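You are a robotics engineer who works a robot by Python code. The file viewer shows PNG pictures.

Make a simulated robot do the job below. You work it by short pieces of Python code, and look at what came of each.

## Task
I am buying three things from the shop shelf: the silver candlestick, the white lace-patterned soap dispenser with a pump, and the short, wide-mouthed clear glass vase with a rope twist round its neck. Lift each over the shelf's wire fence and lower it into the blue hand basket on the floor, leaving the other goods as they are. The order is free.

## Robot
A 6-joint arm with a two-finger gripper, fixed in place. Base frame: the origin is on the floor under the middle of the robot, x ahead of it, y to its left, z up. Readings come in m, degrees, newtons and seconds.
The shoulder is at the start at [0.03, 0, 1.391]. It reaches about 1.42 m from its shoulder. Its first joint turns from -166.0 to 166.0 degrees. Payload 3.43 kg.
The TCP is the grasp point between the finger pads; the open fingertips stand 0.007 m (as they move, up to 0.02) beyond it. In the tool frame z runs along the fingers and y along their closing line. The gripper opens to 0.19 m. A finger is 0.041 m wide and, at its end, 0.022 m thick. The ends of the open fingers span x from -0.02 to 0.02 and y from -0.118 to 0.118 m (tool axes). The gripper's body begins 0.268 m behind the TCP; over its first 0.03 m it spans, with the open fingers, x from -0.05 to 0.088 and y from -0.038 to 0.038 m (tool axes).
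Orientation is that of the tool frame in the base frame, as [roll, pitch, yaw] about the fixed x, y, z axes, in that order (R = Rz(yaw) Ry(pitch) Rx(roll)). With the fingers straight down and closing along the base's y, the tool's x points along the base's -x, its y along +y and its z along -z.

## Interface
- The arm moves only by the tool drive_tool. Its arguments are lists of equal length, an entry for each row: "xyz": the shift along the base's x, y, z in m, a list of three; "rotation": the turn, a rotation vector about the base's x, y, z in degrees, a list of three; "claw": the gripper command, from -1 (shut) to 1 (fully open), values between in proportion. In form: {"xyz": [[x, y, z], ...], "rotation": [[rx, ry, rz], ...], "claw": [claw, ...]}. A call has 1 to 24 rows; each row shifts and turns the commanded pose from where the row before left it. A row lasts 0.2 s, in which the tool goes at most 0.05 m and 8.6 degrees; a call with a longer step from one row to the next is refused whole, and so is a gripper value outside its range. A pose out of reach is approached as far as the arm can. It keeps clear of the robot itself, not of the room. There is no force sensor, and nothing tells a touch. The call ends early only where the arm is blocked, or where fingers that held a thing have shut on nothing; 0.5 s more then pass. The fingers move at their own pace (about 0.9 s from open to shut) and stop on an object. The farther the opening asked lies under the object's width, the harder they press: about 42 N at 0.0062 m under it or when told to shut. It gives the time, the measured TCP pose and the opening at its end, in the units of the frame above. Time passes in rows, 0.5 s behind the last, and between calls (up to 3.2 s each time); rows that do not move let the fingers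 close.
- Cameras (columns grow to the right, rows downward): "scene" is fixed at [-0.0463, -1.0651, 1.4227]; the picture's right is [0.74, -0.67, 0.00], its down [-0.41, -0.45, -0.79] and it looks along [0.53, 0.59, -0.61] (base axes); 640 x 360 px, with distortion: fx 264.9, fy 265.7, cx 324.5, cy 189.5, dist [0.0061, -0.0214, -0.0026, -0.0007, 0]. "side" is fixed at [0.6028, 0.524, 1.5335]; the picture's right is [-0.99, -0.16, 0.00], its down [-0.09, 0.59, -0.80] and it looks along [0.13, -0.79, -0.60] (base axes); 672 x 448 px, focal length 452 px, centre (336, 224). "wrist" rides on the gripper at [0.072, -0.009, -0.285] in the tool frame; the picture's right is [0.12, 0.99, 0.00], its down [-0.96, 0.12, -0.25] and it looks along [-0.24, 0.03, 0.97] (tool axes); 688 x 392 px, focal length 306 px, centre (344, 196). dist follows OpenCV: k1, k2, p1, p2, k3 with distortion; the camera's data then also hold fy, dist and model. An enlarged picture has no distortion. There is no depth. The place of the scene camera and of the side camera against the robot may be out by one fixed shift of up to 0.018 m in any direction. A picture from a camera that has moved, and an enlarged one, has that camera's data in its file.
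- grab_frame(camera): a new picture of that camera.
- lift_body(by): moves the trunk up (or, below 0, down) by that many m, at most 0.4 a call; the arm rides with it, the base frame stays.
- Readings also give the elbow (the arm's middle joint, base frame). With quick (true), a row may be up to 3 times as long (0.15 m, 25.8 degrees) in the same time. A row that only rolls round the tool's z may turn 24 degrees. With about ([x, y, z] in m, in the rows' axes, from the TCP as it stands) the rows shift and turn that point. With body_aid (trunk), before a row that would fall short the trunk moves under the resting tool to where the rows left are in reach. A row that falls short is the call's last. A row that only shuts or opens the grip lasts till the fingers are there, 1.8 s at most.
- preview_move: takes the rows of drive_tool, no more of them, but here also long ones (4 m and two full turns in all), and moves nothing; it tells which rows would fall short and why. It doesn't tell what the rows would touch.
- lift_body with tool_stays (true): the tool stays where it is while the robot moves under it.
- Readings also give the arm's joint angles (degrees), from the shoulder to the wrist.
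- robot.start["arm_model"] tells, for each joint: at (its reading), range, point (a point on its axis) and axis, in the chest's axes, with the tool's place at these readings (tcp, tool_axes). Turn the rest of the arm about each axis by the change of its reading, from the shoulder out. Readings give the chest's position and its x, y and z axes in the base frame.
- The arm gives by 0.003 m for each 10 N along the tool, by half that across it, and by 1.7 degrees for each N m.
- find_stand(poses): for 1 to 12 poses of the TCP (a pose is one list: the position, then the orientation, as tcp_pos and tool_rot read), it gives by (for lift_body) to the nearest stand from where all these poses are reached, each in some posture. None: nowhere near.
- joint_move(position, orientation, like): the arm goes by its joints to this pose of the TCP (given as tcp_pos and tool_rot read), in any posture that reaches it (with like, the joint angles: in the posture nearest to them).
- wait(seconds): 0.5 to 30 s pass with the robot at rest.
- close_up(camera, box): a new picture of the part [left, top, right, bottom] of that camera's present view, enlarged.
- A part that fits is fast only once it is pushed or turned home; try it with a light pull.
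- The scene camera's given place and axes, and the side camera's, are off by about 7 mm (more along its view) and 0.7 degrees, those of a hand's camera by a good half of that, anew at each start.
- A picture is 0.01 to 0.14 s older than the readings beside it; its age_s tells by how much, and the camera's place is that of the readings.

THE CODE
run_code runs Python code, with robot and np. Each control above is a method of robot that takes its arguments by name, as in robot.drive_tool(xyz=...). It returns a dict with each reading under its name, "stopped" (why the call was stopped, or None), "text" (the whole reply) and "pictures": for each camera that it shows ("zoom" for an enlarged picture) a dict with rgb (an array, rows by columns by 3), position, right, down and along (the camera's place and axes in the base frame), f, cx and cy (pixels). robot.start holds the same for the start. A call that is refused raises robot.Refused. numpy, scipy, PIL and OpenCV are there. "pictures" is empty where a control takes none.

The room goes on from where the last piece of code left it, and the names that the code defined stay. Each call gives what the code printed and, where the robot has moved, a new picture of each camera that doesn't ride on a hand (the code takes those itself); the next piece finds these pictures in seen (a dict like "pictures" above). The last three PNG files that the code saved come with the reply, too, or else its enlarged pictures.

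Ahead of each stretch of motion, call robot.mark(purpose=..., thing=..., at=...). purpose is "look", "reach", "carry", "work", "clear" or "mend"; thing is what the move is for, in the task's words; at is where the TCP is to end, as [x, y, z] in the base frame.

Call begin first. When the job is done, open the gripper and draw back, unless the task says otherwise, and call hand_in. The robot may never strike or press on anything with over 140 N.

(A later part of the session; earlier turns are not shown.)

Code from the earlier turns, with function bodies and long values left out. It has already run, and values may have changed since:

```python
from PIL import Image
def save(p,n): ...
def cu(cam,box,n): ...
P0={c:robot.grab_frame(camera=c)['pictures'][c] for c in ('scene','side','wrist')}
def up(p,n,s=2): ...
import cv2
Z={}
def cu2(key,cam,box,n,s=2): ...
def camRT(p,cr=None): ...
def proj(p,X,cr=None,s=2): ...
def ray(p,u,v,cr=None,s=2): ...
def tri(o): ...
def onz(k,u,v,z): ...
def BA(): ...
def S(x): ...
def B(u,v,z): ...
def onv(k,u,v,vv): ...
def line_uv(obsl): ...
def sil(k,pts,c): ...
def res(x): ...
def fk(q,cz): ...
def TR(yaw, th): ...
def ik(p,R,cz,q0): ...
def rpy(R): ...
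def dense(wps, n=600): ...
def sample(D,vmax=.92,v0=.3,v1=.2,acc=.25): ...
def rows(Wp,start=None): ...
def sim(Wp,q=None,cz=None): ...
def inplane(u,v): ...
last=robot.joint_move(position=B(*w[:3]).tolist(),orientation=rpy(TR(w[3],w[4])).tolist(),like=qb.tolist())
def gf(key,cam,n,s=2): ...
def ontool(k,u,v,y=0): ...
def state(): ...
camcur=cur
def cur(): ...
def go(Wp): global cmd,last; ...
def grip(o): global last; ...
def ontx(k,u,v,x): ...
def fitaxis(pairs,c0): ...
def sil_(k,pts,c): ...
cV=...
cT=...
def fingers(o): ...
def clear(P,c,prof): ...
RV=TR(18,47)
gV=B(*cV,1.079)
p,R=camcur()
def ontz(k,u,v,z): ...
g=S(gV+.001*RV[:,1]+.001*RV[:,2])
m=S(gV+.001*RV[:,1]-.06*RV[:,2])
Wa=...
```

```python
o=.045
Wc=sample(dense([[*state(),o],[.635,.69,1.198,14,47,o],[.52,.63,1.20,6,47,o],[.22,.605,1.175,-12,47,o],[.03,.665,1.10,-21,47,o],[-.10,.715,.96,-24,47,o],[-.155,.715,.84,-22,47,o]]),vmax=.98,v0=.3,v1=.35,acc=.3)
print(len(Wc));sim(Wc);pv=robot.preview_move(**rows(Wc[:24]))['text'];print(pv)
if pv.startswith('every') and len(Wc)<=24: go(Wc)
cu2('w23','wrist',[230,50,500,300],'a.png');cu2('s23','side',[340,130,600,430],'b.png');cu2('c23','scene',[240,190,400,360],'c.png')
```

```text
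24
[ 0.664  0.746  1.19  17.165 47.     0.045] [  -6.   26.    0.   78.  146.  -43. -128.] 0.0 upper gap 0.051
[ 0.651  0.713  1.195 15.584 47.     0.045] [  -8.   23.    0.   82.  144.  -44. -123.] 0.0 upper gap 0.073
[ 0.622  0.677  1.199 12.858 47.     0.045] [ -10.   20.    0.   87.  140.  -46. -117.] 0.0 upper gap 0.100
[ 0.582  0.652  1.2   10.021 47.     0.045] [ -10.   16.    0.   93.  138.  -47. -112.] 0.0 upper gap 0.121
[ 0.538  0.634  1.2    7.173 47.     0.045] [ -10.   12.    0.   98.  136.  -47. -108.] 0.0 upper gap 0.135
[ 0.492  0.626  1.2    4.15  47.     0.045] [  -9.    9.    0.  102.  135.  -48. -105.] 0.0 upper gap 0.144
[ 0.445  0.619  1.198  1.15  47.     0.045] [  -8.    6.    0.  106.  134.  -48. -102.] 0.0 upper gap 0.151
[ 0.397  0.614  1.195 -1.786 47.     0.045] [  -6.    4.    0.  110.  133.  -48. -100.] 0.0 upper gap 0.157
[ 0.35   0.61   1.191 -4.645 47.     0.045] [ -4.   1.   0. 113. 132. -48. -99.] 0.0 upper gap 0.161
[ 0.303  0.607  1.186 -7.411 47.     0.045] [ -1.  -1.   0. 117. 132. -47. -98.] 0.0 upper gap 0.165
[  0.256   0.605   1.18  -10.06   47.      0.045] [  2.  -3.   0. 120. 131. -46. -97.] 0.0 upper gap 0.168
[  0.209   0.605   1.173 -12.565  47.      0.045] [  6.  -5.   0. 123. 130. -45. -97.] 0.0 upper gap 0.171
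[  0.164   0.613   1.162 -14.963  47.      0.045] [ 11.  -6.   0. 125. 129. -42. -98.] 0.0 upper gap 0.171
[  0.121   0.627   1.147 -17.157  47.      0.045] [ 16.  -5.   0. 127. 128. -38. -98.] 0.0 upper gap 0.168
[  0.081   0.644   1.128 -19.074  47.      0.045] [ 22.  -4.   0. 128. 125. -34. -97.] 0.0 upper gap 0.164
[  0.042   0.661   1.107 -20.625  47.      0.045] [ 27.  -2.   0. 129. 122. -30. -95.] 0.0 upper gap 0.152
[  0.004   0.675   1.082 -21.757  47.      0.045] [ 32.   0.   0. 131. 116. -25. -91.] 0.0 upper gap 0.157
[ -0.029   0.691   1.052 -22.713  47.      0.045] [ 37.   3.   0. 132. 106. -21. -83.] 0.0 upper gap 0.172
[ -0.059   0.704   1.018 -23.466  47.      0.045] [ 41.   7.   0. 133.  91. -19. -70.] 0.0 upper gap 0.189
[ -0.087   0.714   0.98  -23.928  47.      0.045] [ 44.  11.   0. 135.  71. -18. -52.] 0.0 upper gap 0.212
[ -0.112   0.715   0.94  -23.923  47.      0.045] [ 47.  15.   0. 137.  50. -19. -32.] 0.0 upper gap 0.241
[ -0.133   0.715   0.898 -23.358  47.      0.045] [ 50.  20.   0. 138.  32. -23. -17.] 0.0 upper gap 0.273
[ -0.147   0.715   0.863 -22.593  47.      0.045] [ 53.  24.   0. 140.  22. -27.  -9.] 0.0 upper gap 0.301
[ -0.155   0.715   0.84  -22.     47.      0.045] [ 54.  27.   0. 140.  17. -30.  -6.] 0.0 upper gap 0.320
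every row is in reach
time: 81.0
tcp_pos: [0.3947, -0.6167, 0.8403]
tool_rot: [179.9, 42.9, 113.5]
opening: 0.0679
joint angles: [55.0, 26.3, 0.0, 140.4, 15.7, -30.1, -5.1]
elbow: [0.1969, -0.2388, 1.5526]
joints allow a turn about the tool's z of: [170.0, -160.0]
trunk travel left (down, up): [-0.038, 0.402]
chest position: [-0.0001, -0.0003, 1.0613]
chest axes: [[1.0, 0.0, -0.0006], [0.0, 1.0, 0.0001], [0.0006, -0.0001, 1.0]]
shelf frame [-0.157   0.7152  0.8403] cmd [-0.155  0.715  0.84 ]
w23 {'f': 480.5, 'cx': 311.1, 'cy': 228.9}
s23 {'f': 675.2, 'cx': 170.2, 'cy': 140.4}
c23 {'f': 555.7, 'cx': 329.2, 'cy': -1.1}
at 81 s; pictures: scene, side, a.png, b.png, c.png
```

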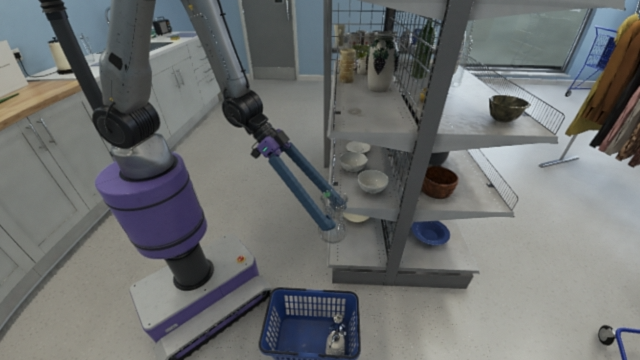

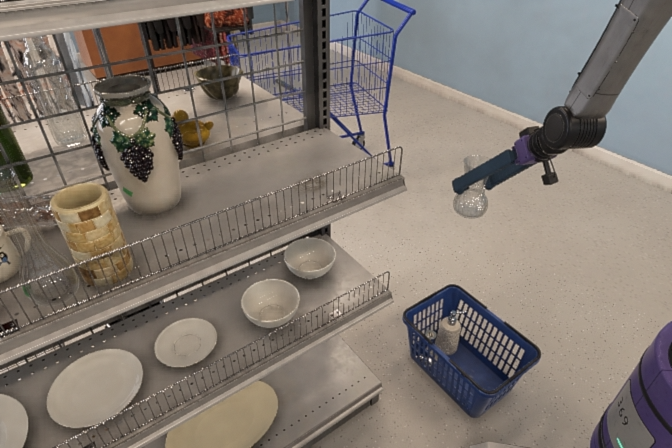

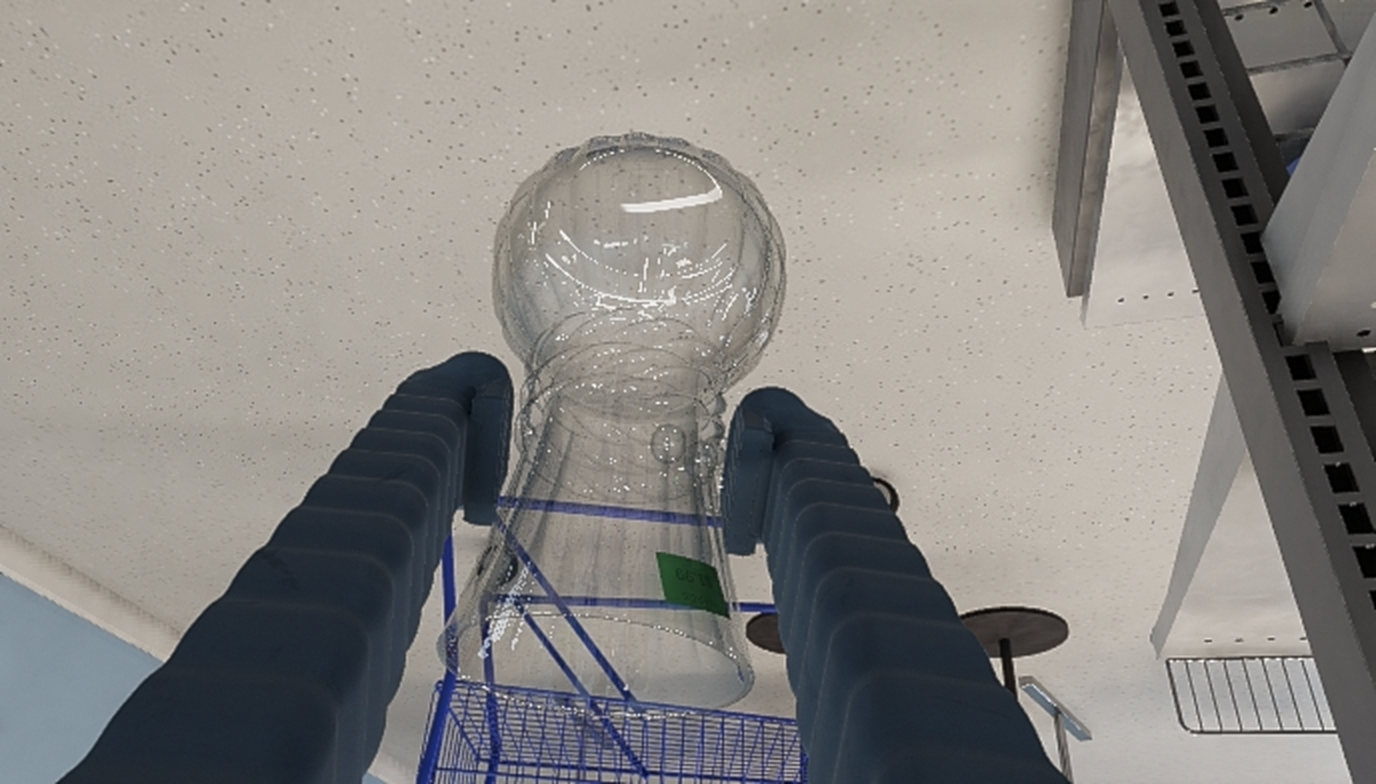

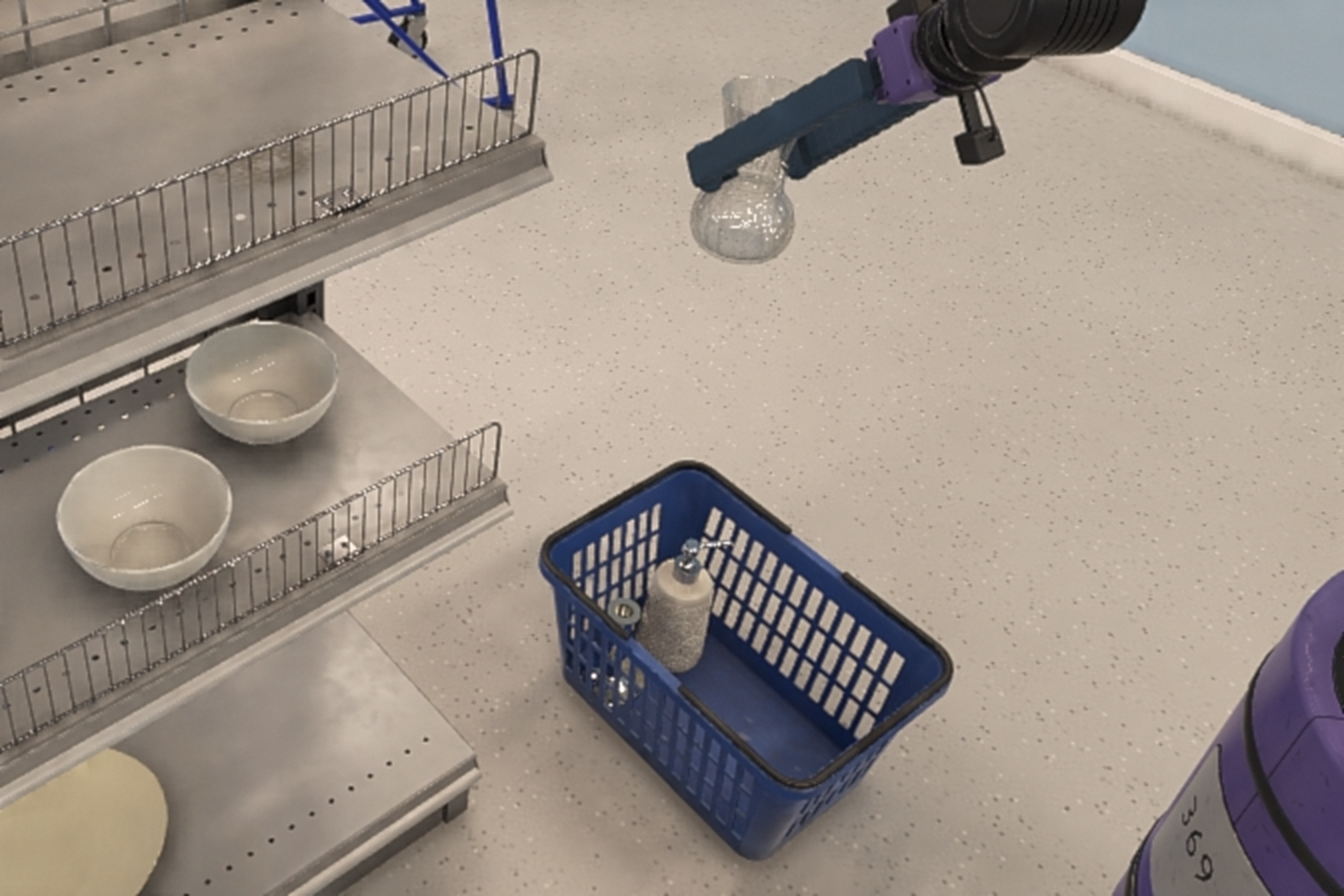

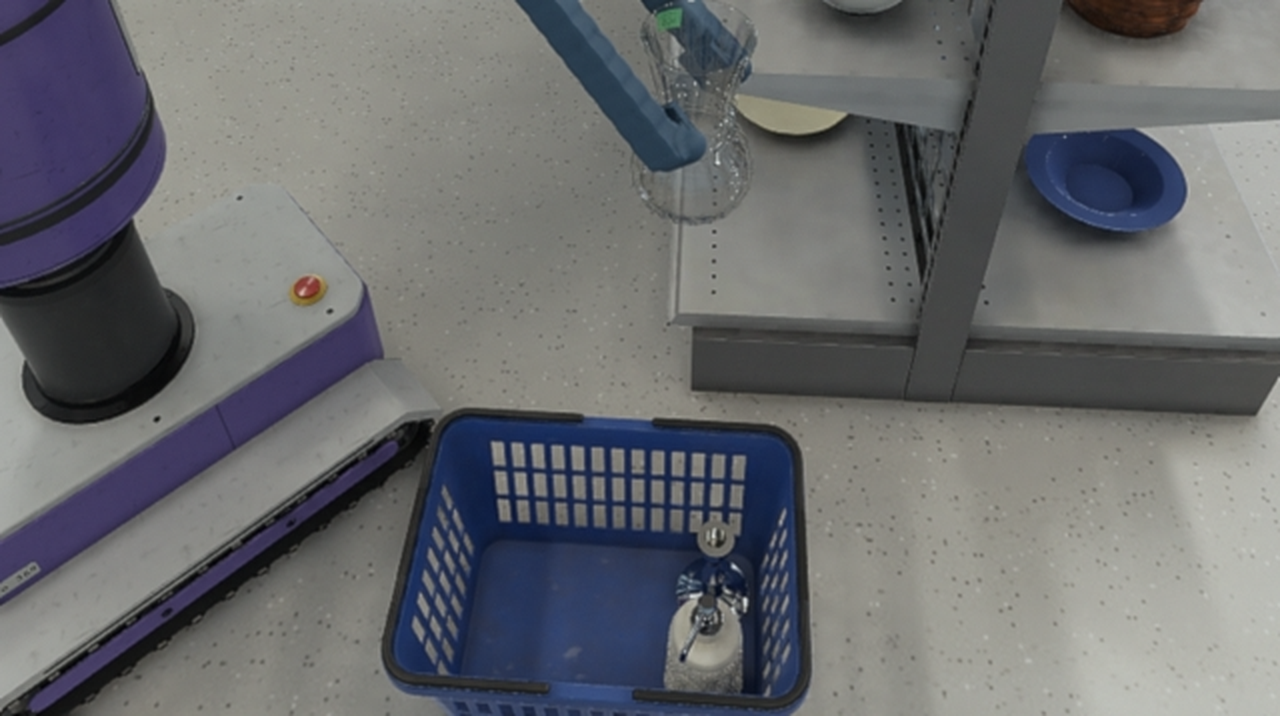

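```python
Wc=sample(dense([[*state(),o],[-.185,.695,.66,-17,47,o],[-.196,.645,.42,-9,47,o],[-.197,.633,.30,-7,47,o],[-.197,.632,.1035,-7,47,o]]),vmax=.97,v0=.5,v1=.03,acc=.10)
sim(Wc[-6:],[75,100,0,100,-20,-60,-10]);pv=robot.preview_move(**rows(Wc[:24]))['text'];print(len(Wc),pv)
if pv.startswith('every') and len(Wc)<=24: go(Wc)
print(S(camcur()[0]))
cu2('w24','wrist',[230,50,500,300],'a.png');cu2('s24','side',[380,270,560,410],'b.png');cu2('c24','scene',[240,270,380,360],'c.png')
```

```text
[-0.197  0.632  0.169 -7.    47.     0.045] [ 74. 105.   0. 103. -16. -70. -11.] 0.0 upper gap 0.952
[-0.197  0.632  0.147 -7.    47.     0.045] [ 74. 107.   0. 100. -16. -69. -11.] 0.0 upper gap 0.972
[-0.197  0.632  0.129 -7.    47.     0.045] [ 74. 109.   0.  97. -16. -68. -10.] 0.0 upper gap 0.988
[-0.197  0.632  0.116 -7.    47.     0.045] [ 74. 110.   0.  96. -16. -67. -10.] 0.0 upper gap 1.000
[-0.197  0.632  0.108 -7.    47.     0.045] [ 74. 111.   0.  94. -16. -67. -10.] 0.0 upper gap 1.008
[-0.197  0.632  0.104 -7.    47.     0.045] [ 74. 111.   0.  94. -16. -66. -10.] 0.0 upper gap 1.011
22 every row is in reach
time: 86.7
tcp_pos: [0.308, -0.5884, 0.1048]
tool_rot: [-179.8, 43.2, 128.6]
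opening: 0.0679
joint angles: [74.4, 110.8, 0.0, 93.8, -16.7, -66.4, -10.3]
elbow: [0.1695, -0.4994, 0.8182]
joints allow a turn about the tool's z of: [180.0, -160.0]
trunk travel left (down, up): [-0.038, 0.402]
chest position: [0.0011, -0.0001, 1.0608]
chest axes: [[1.0, 0.0, -0.0004], [0.0, 1.0, 0.0002], [0.0004, -0.0002, 1.0]]
shelf frame [-0.1983  0.6339  0.1048] cmd [-0.197   0.632   0.1035]
[-0.1968  0.6328  0.1042]
w24 {'f': 480.5, 'cx': 311.1, 'cy': 228.9}
s24 {'f': 1446.8, 'cx': -92.8, 'cy': -147.2}
c24 {'f': 1045.1, 'cx': 377.2, 'cy': -317.3}
at 87 s; pictures: scene, side, a.png, b.png, c.png
```

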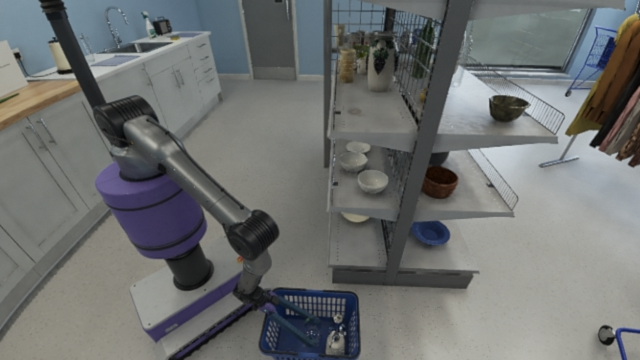

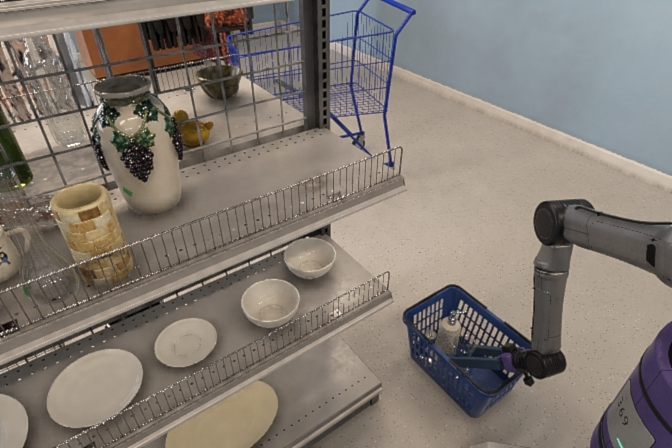

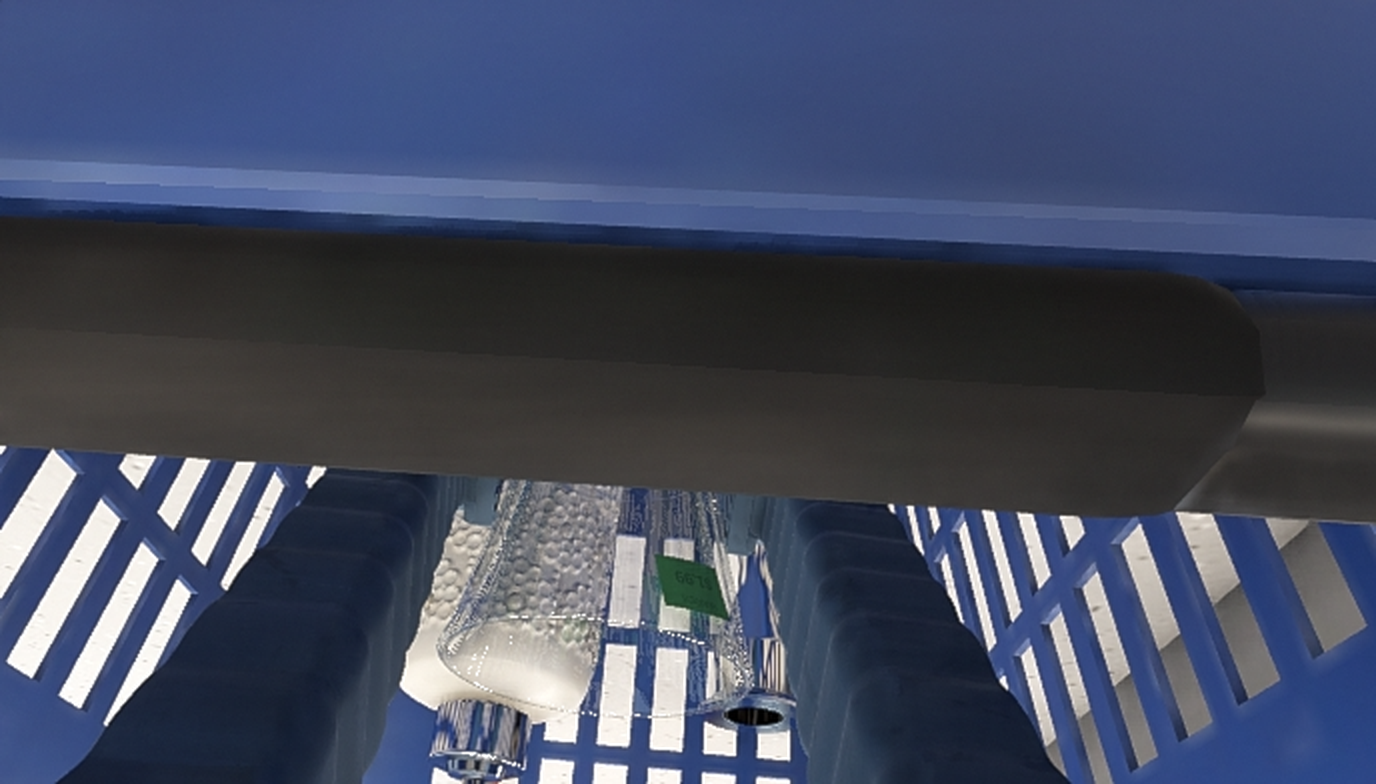

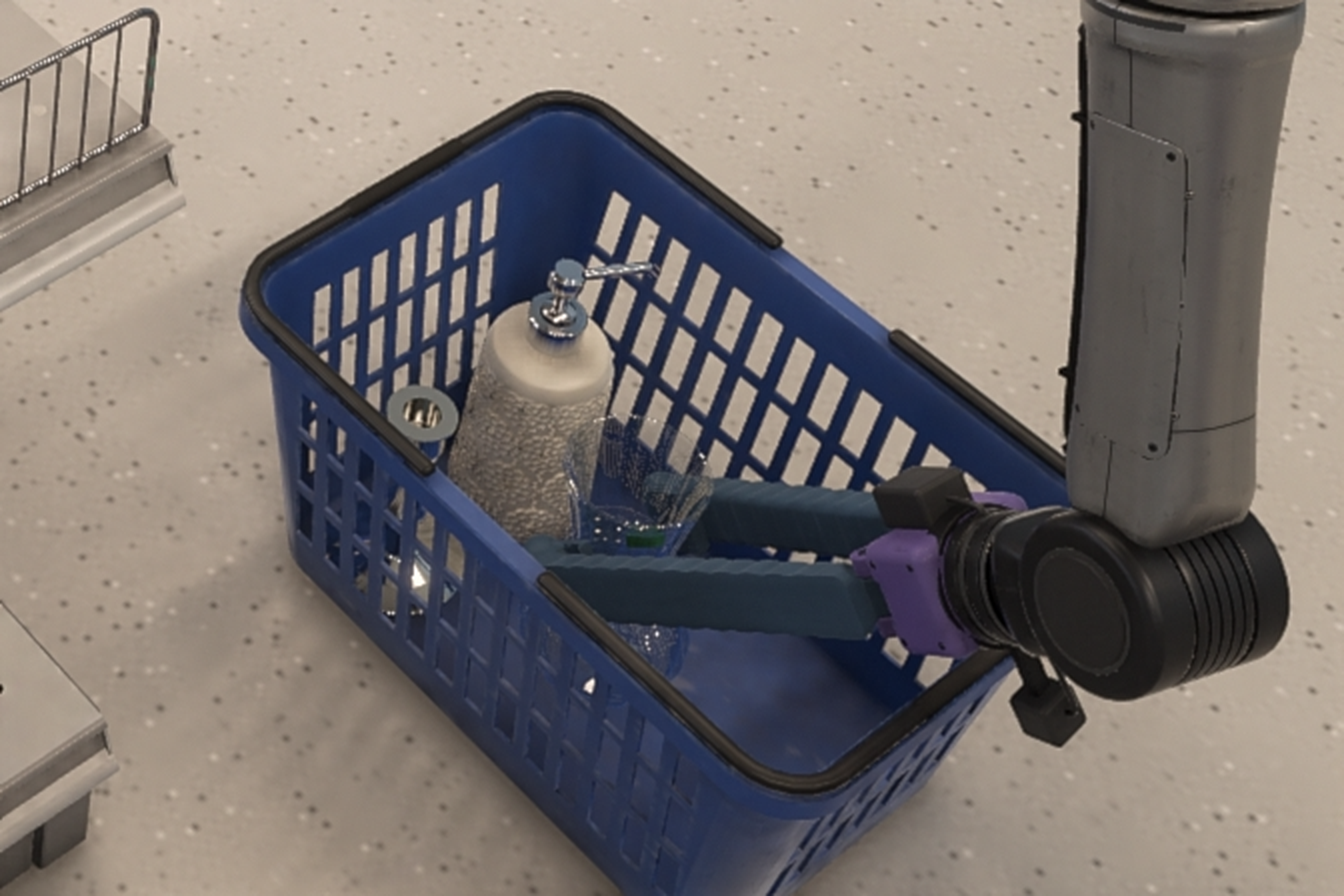

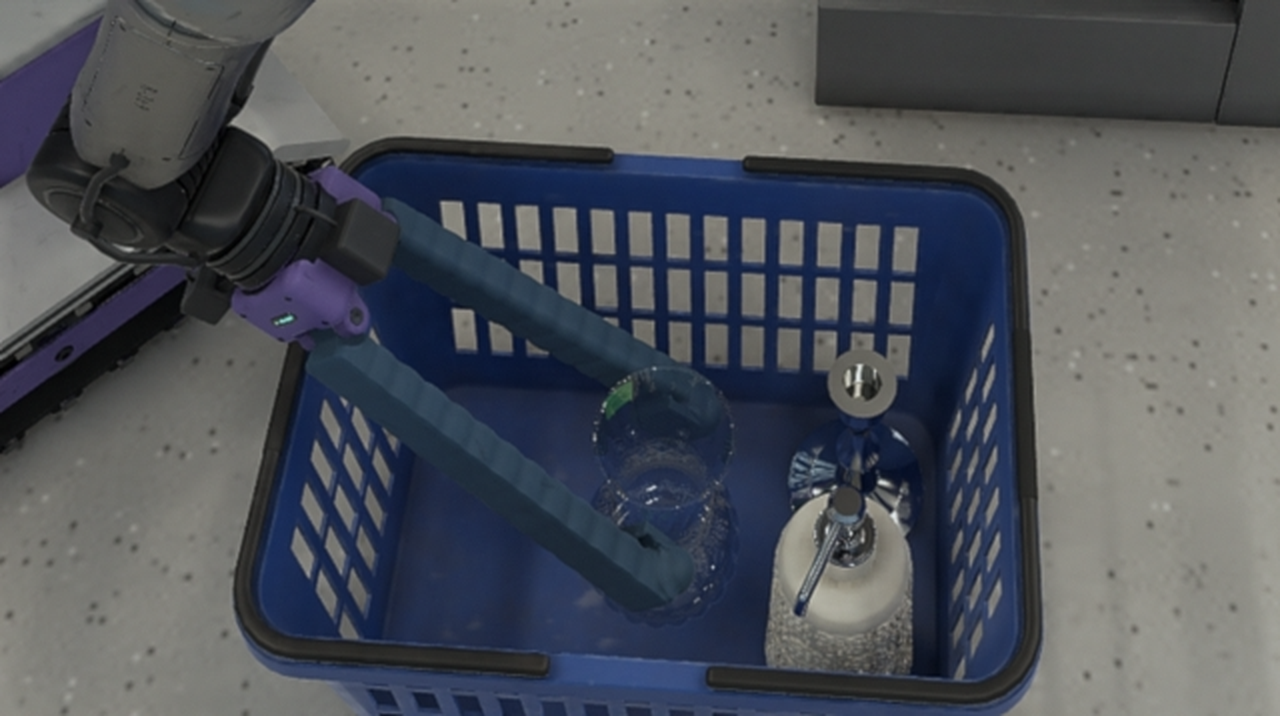

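```python
robot.mark(purpose='clear',thing='short clear glass vase with a rope twist',at=B(-.193,.60,.42).round(3).tolist())
grip(.112)
W1=sample(dense([[*state(),.112],[-.194,.61,.19,-7,47,.112],[-.193,.60,.30,-7,47,.112],[-.193,.60,.42,-7,47,.19]]),vmax=.85,v0=.2,v1=.2,acc=.15)
pv=robot.preview_move(**rows(W1))['text'];print(len(W1),pv)
if pv.startswith('every') and last['opening']>.1: go(W1)
cu2('s25','side',[380,270,560,410],'a.png');cu2('c25','scene',[240,270,380,360],'b.png')
pe={c:robot.grab_frame(camera=c)['pictures'][c]['rgb'] for c in('side','scene')}
Image.fromarray(np.vstack([np.hstack([P0['side']['rgb'],pe['side']]),np.hstack([np.clip(3*np.abs(P0['side']['rgb'].astype(int)-pe['side']),0,255),cv2.resize(np.clip(3*np.abs(P0['scene']['rgb'].astype(int)-pe['scene']),0,255).astype(np.uint8),(672,448))])]).astype(np.uint8)).save('c.png')
```

```text
opening 0.1117 None [-0.1981  0.6336  0.1027]
11 every row is in reach
time: 90.0
tcp_pos: [0.2882, -0.5611, 0.4198]
tool_rot: [-179.9, 43.1, 128.4]
opening: 0.1902
joint angles: [76.4, 82.2, 0.0, 134.7, -17.0, -77.8, -15.0]
elbow: [0.1636, -0.5551, 1.0959]
joints allow a turn about the tool's z of: [180.0, -150.0]
trunk travel left (down, up): [-0.038, 0.402]
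chest position: [0.0008, -0.0, 1.0608]
chest axes: [[1.0, 0.0, -0.0001], [0.0, 1.0, 0.0001], [0.0001, -0.0001, 1.0]]
shelf frame [-0.193   0.6005  0.4198] cmd [-0.193  0.6    0.42 ]
s25 {'f': 1446.8, 'cx': -92.8, 'cy': -147.2}
c25 {'f': 1045.1, 'cx': 377.2, 'cy': -317.3}
at 90 s; pictures: scene, side, a.png, b.png, c.png
```

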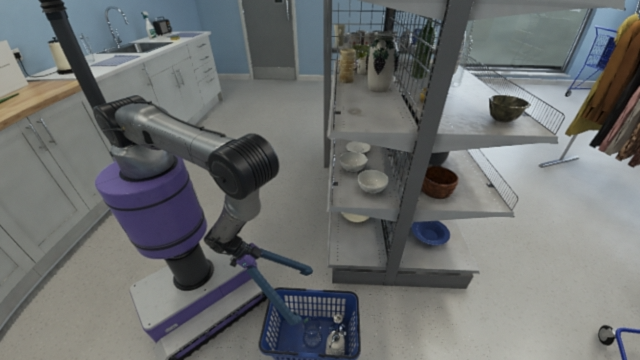

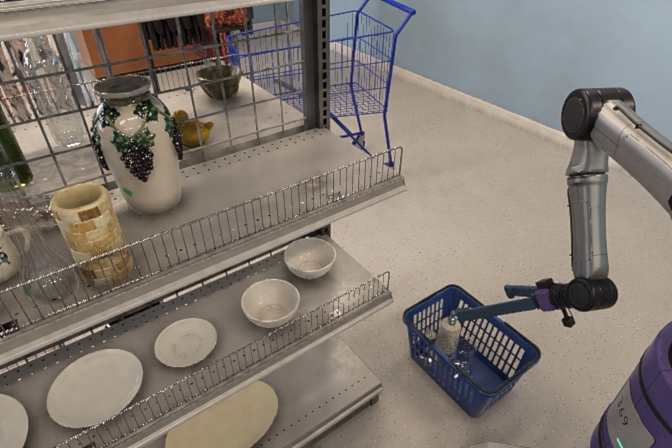

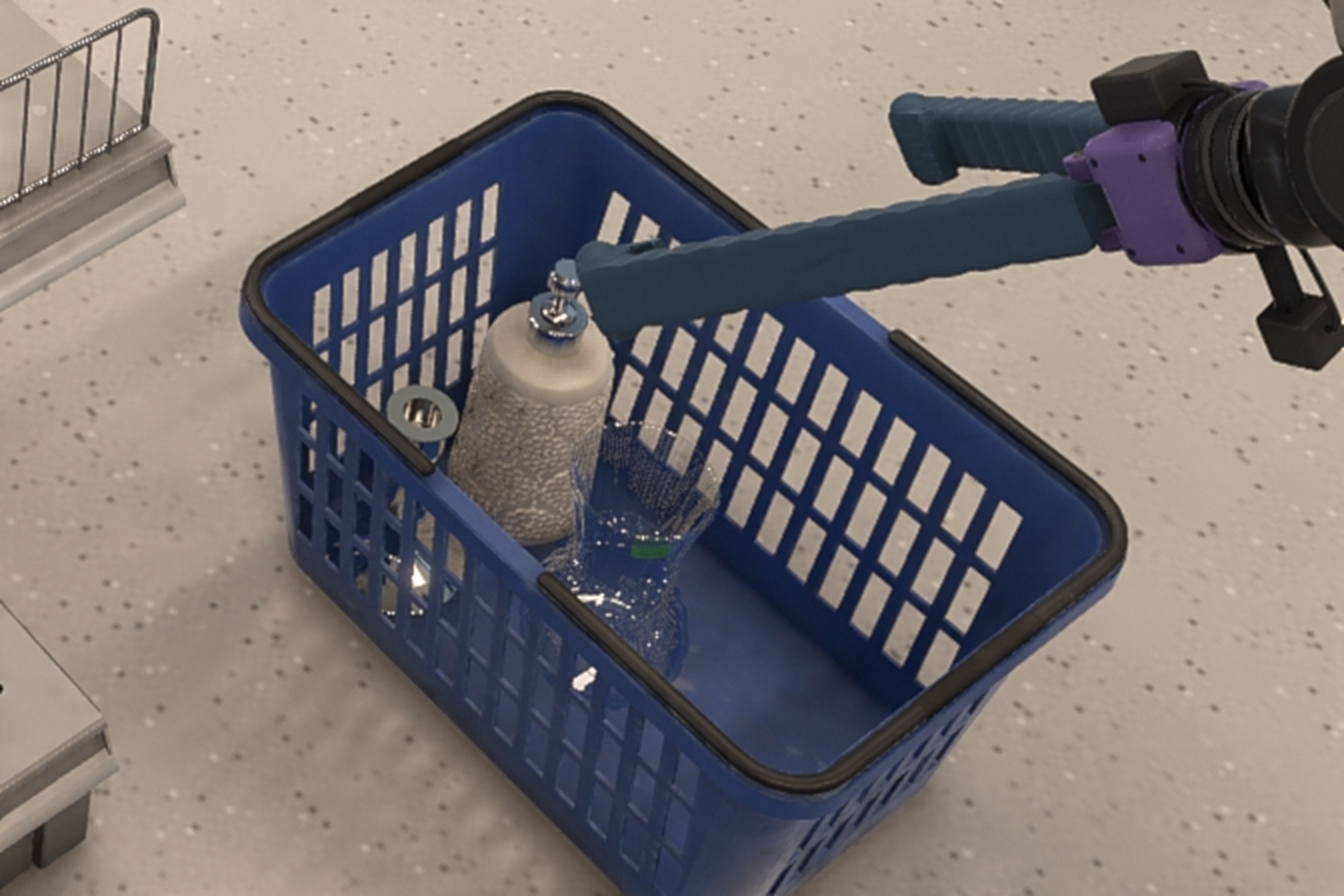

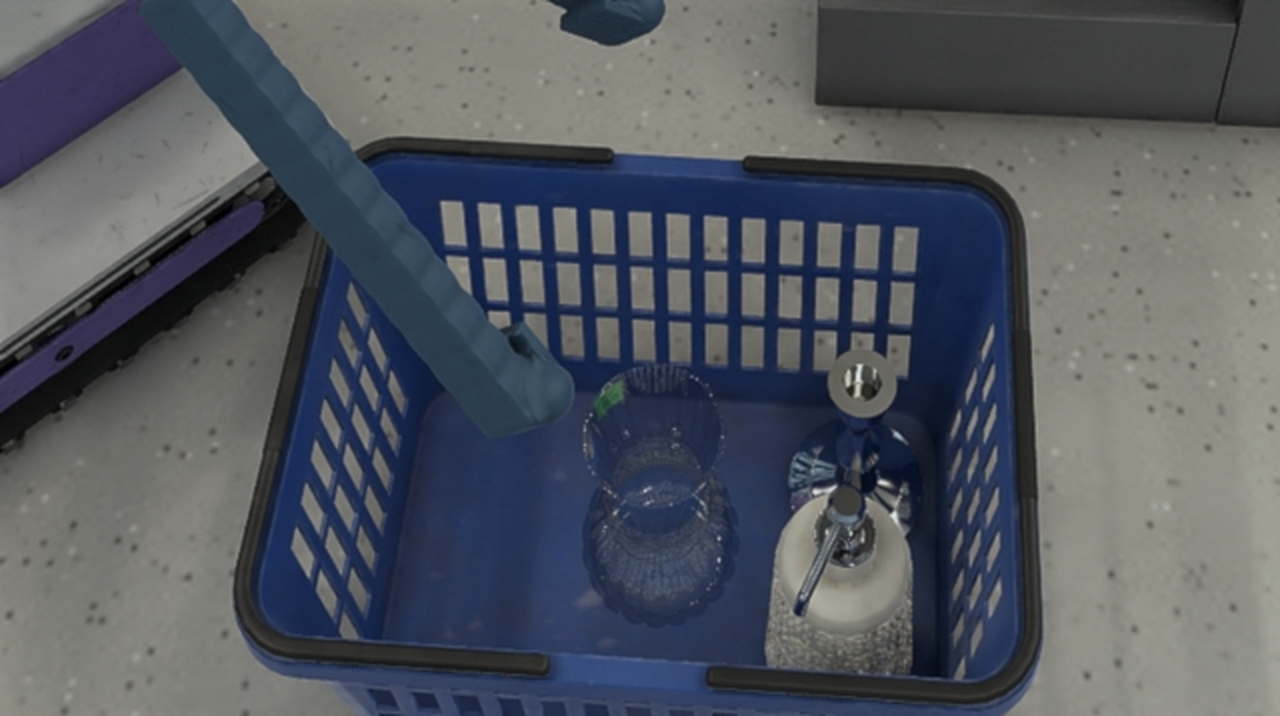

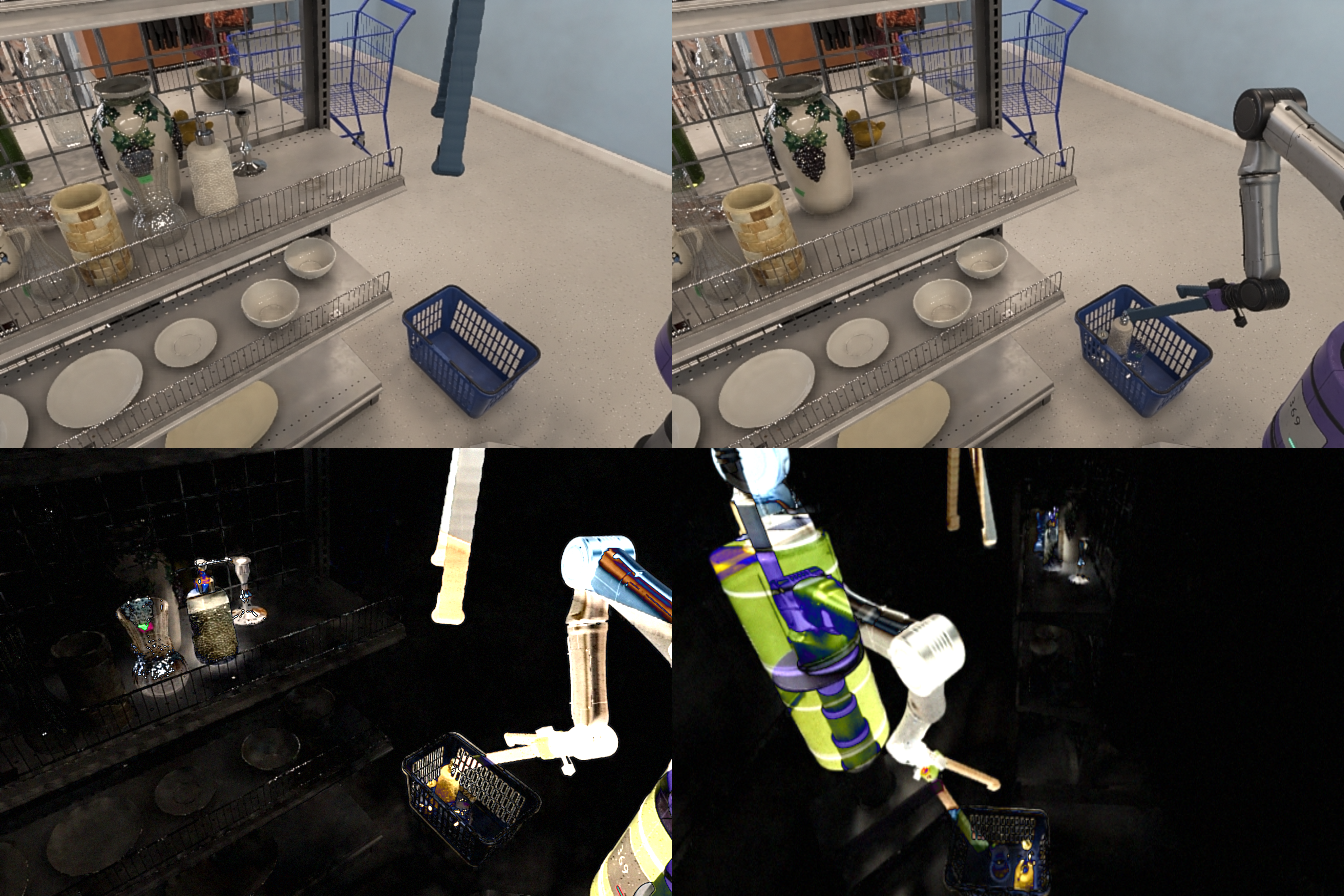

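Request:
hand_in()

```text
Handed in.
```

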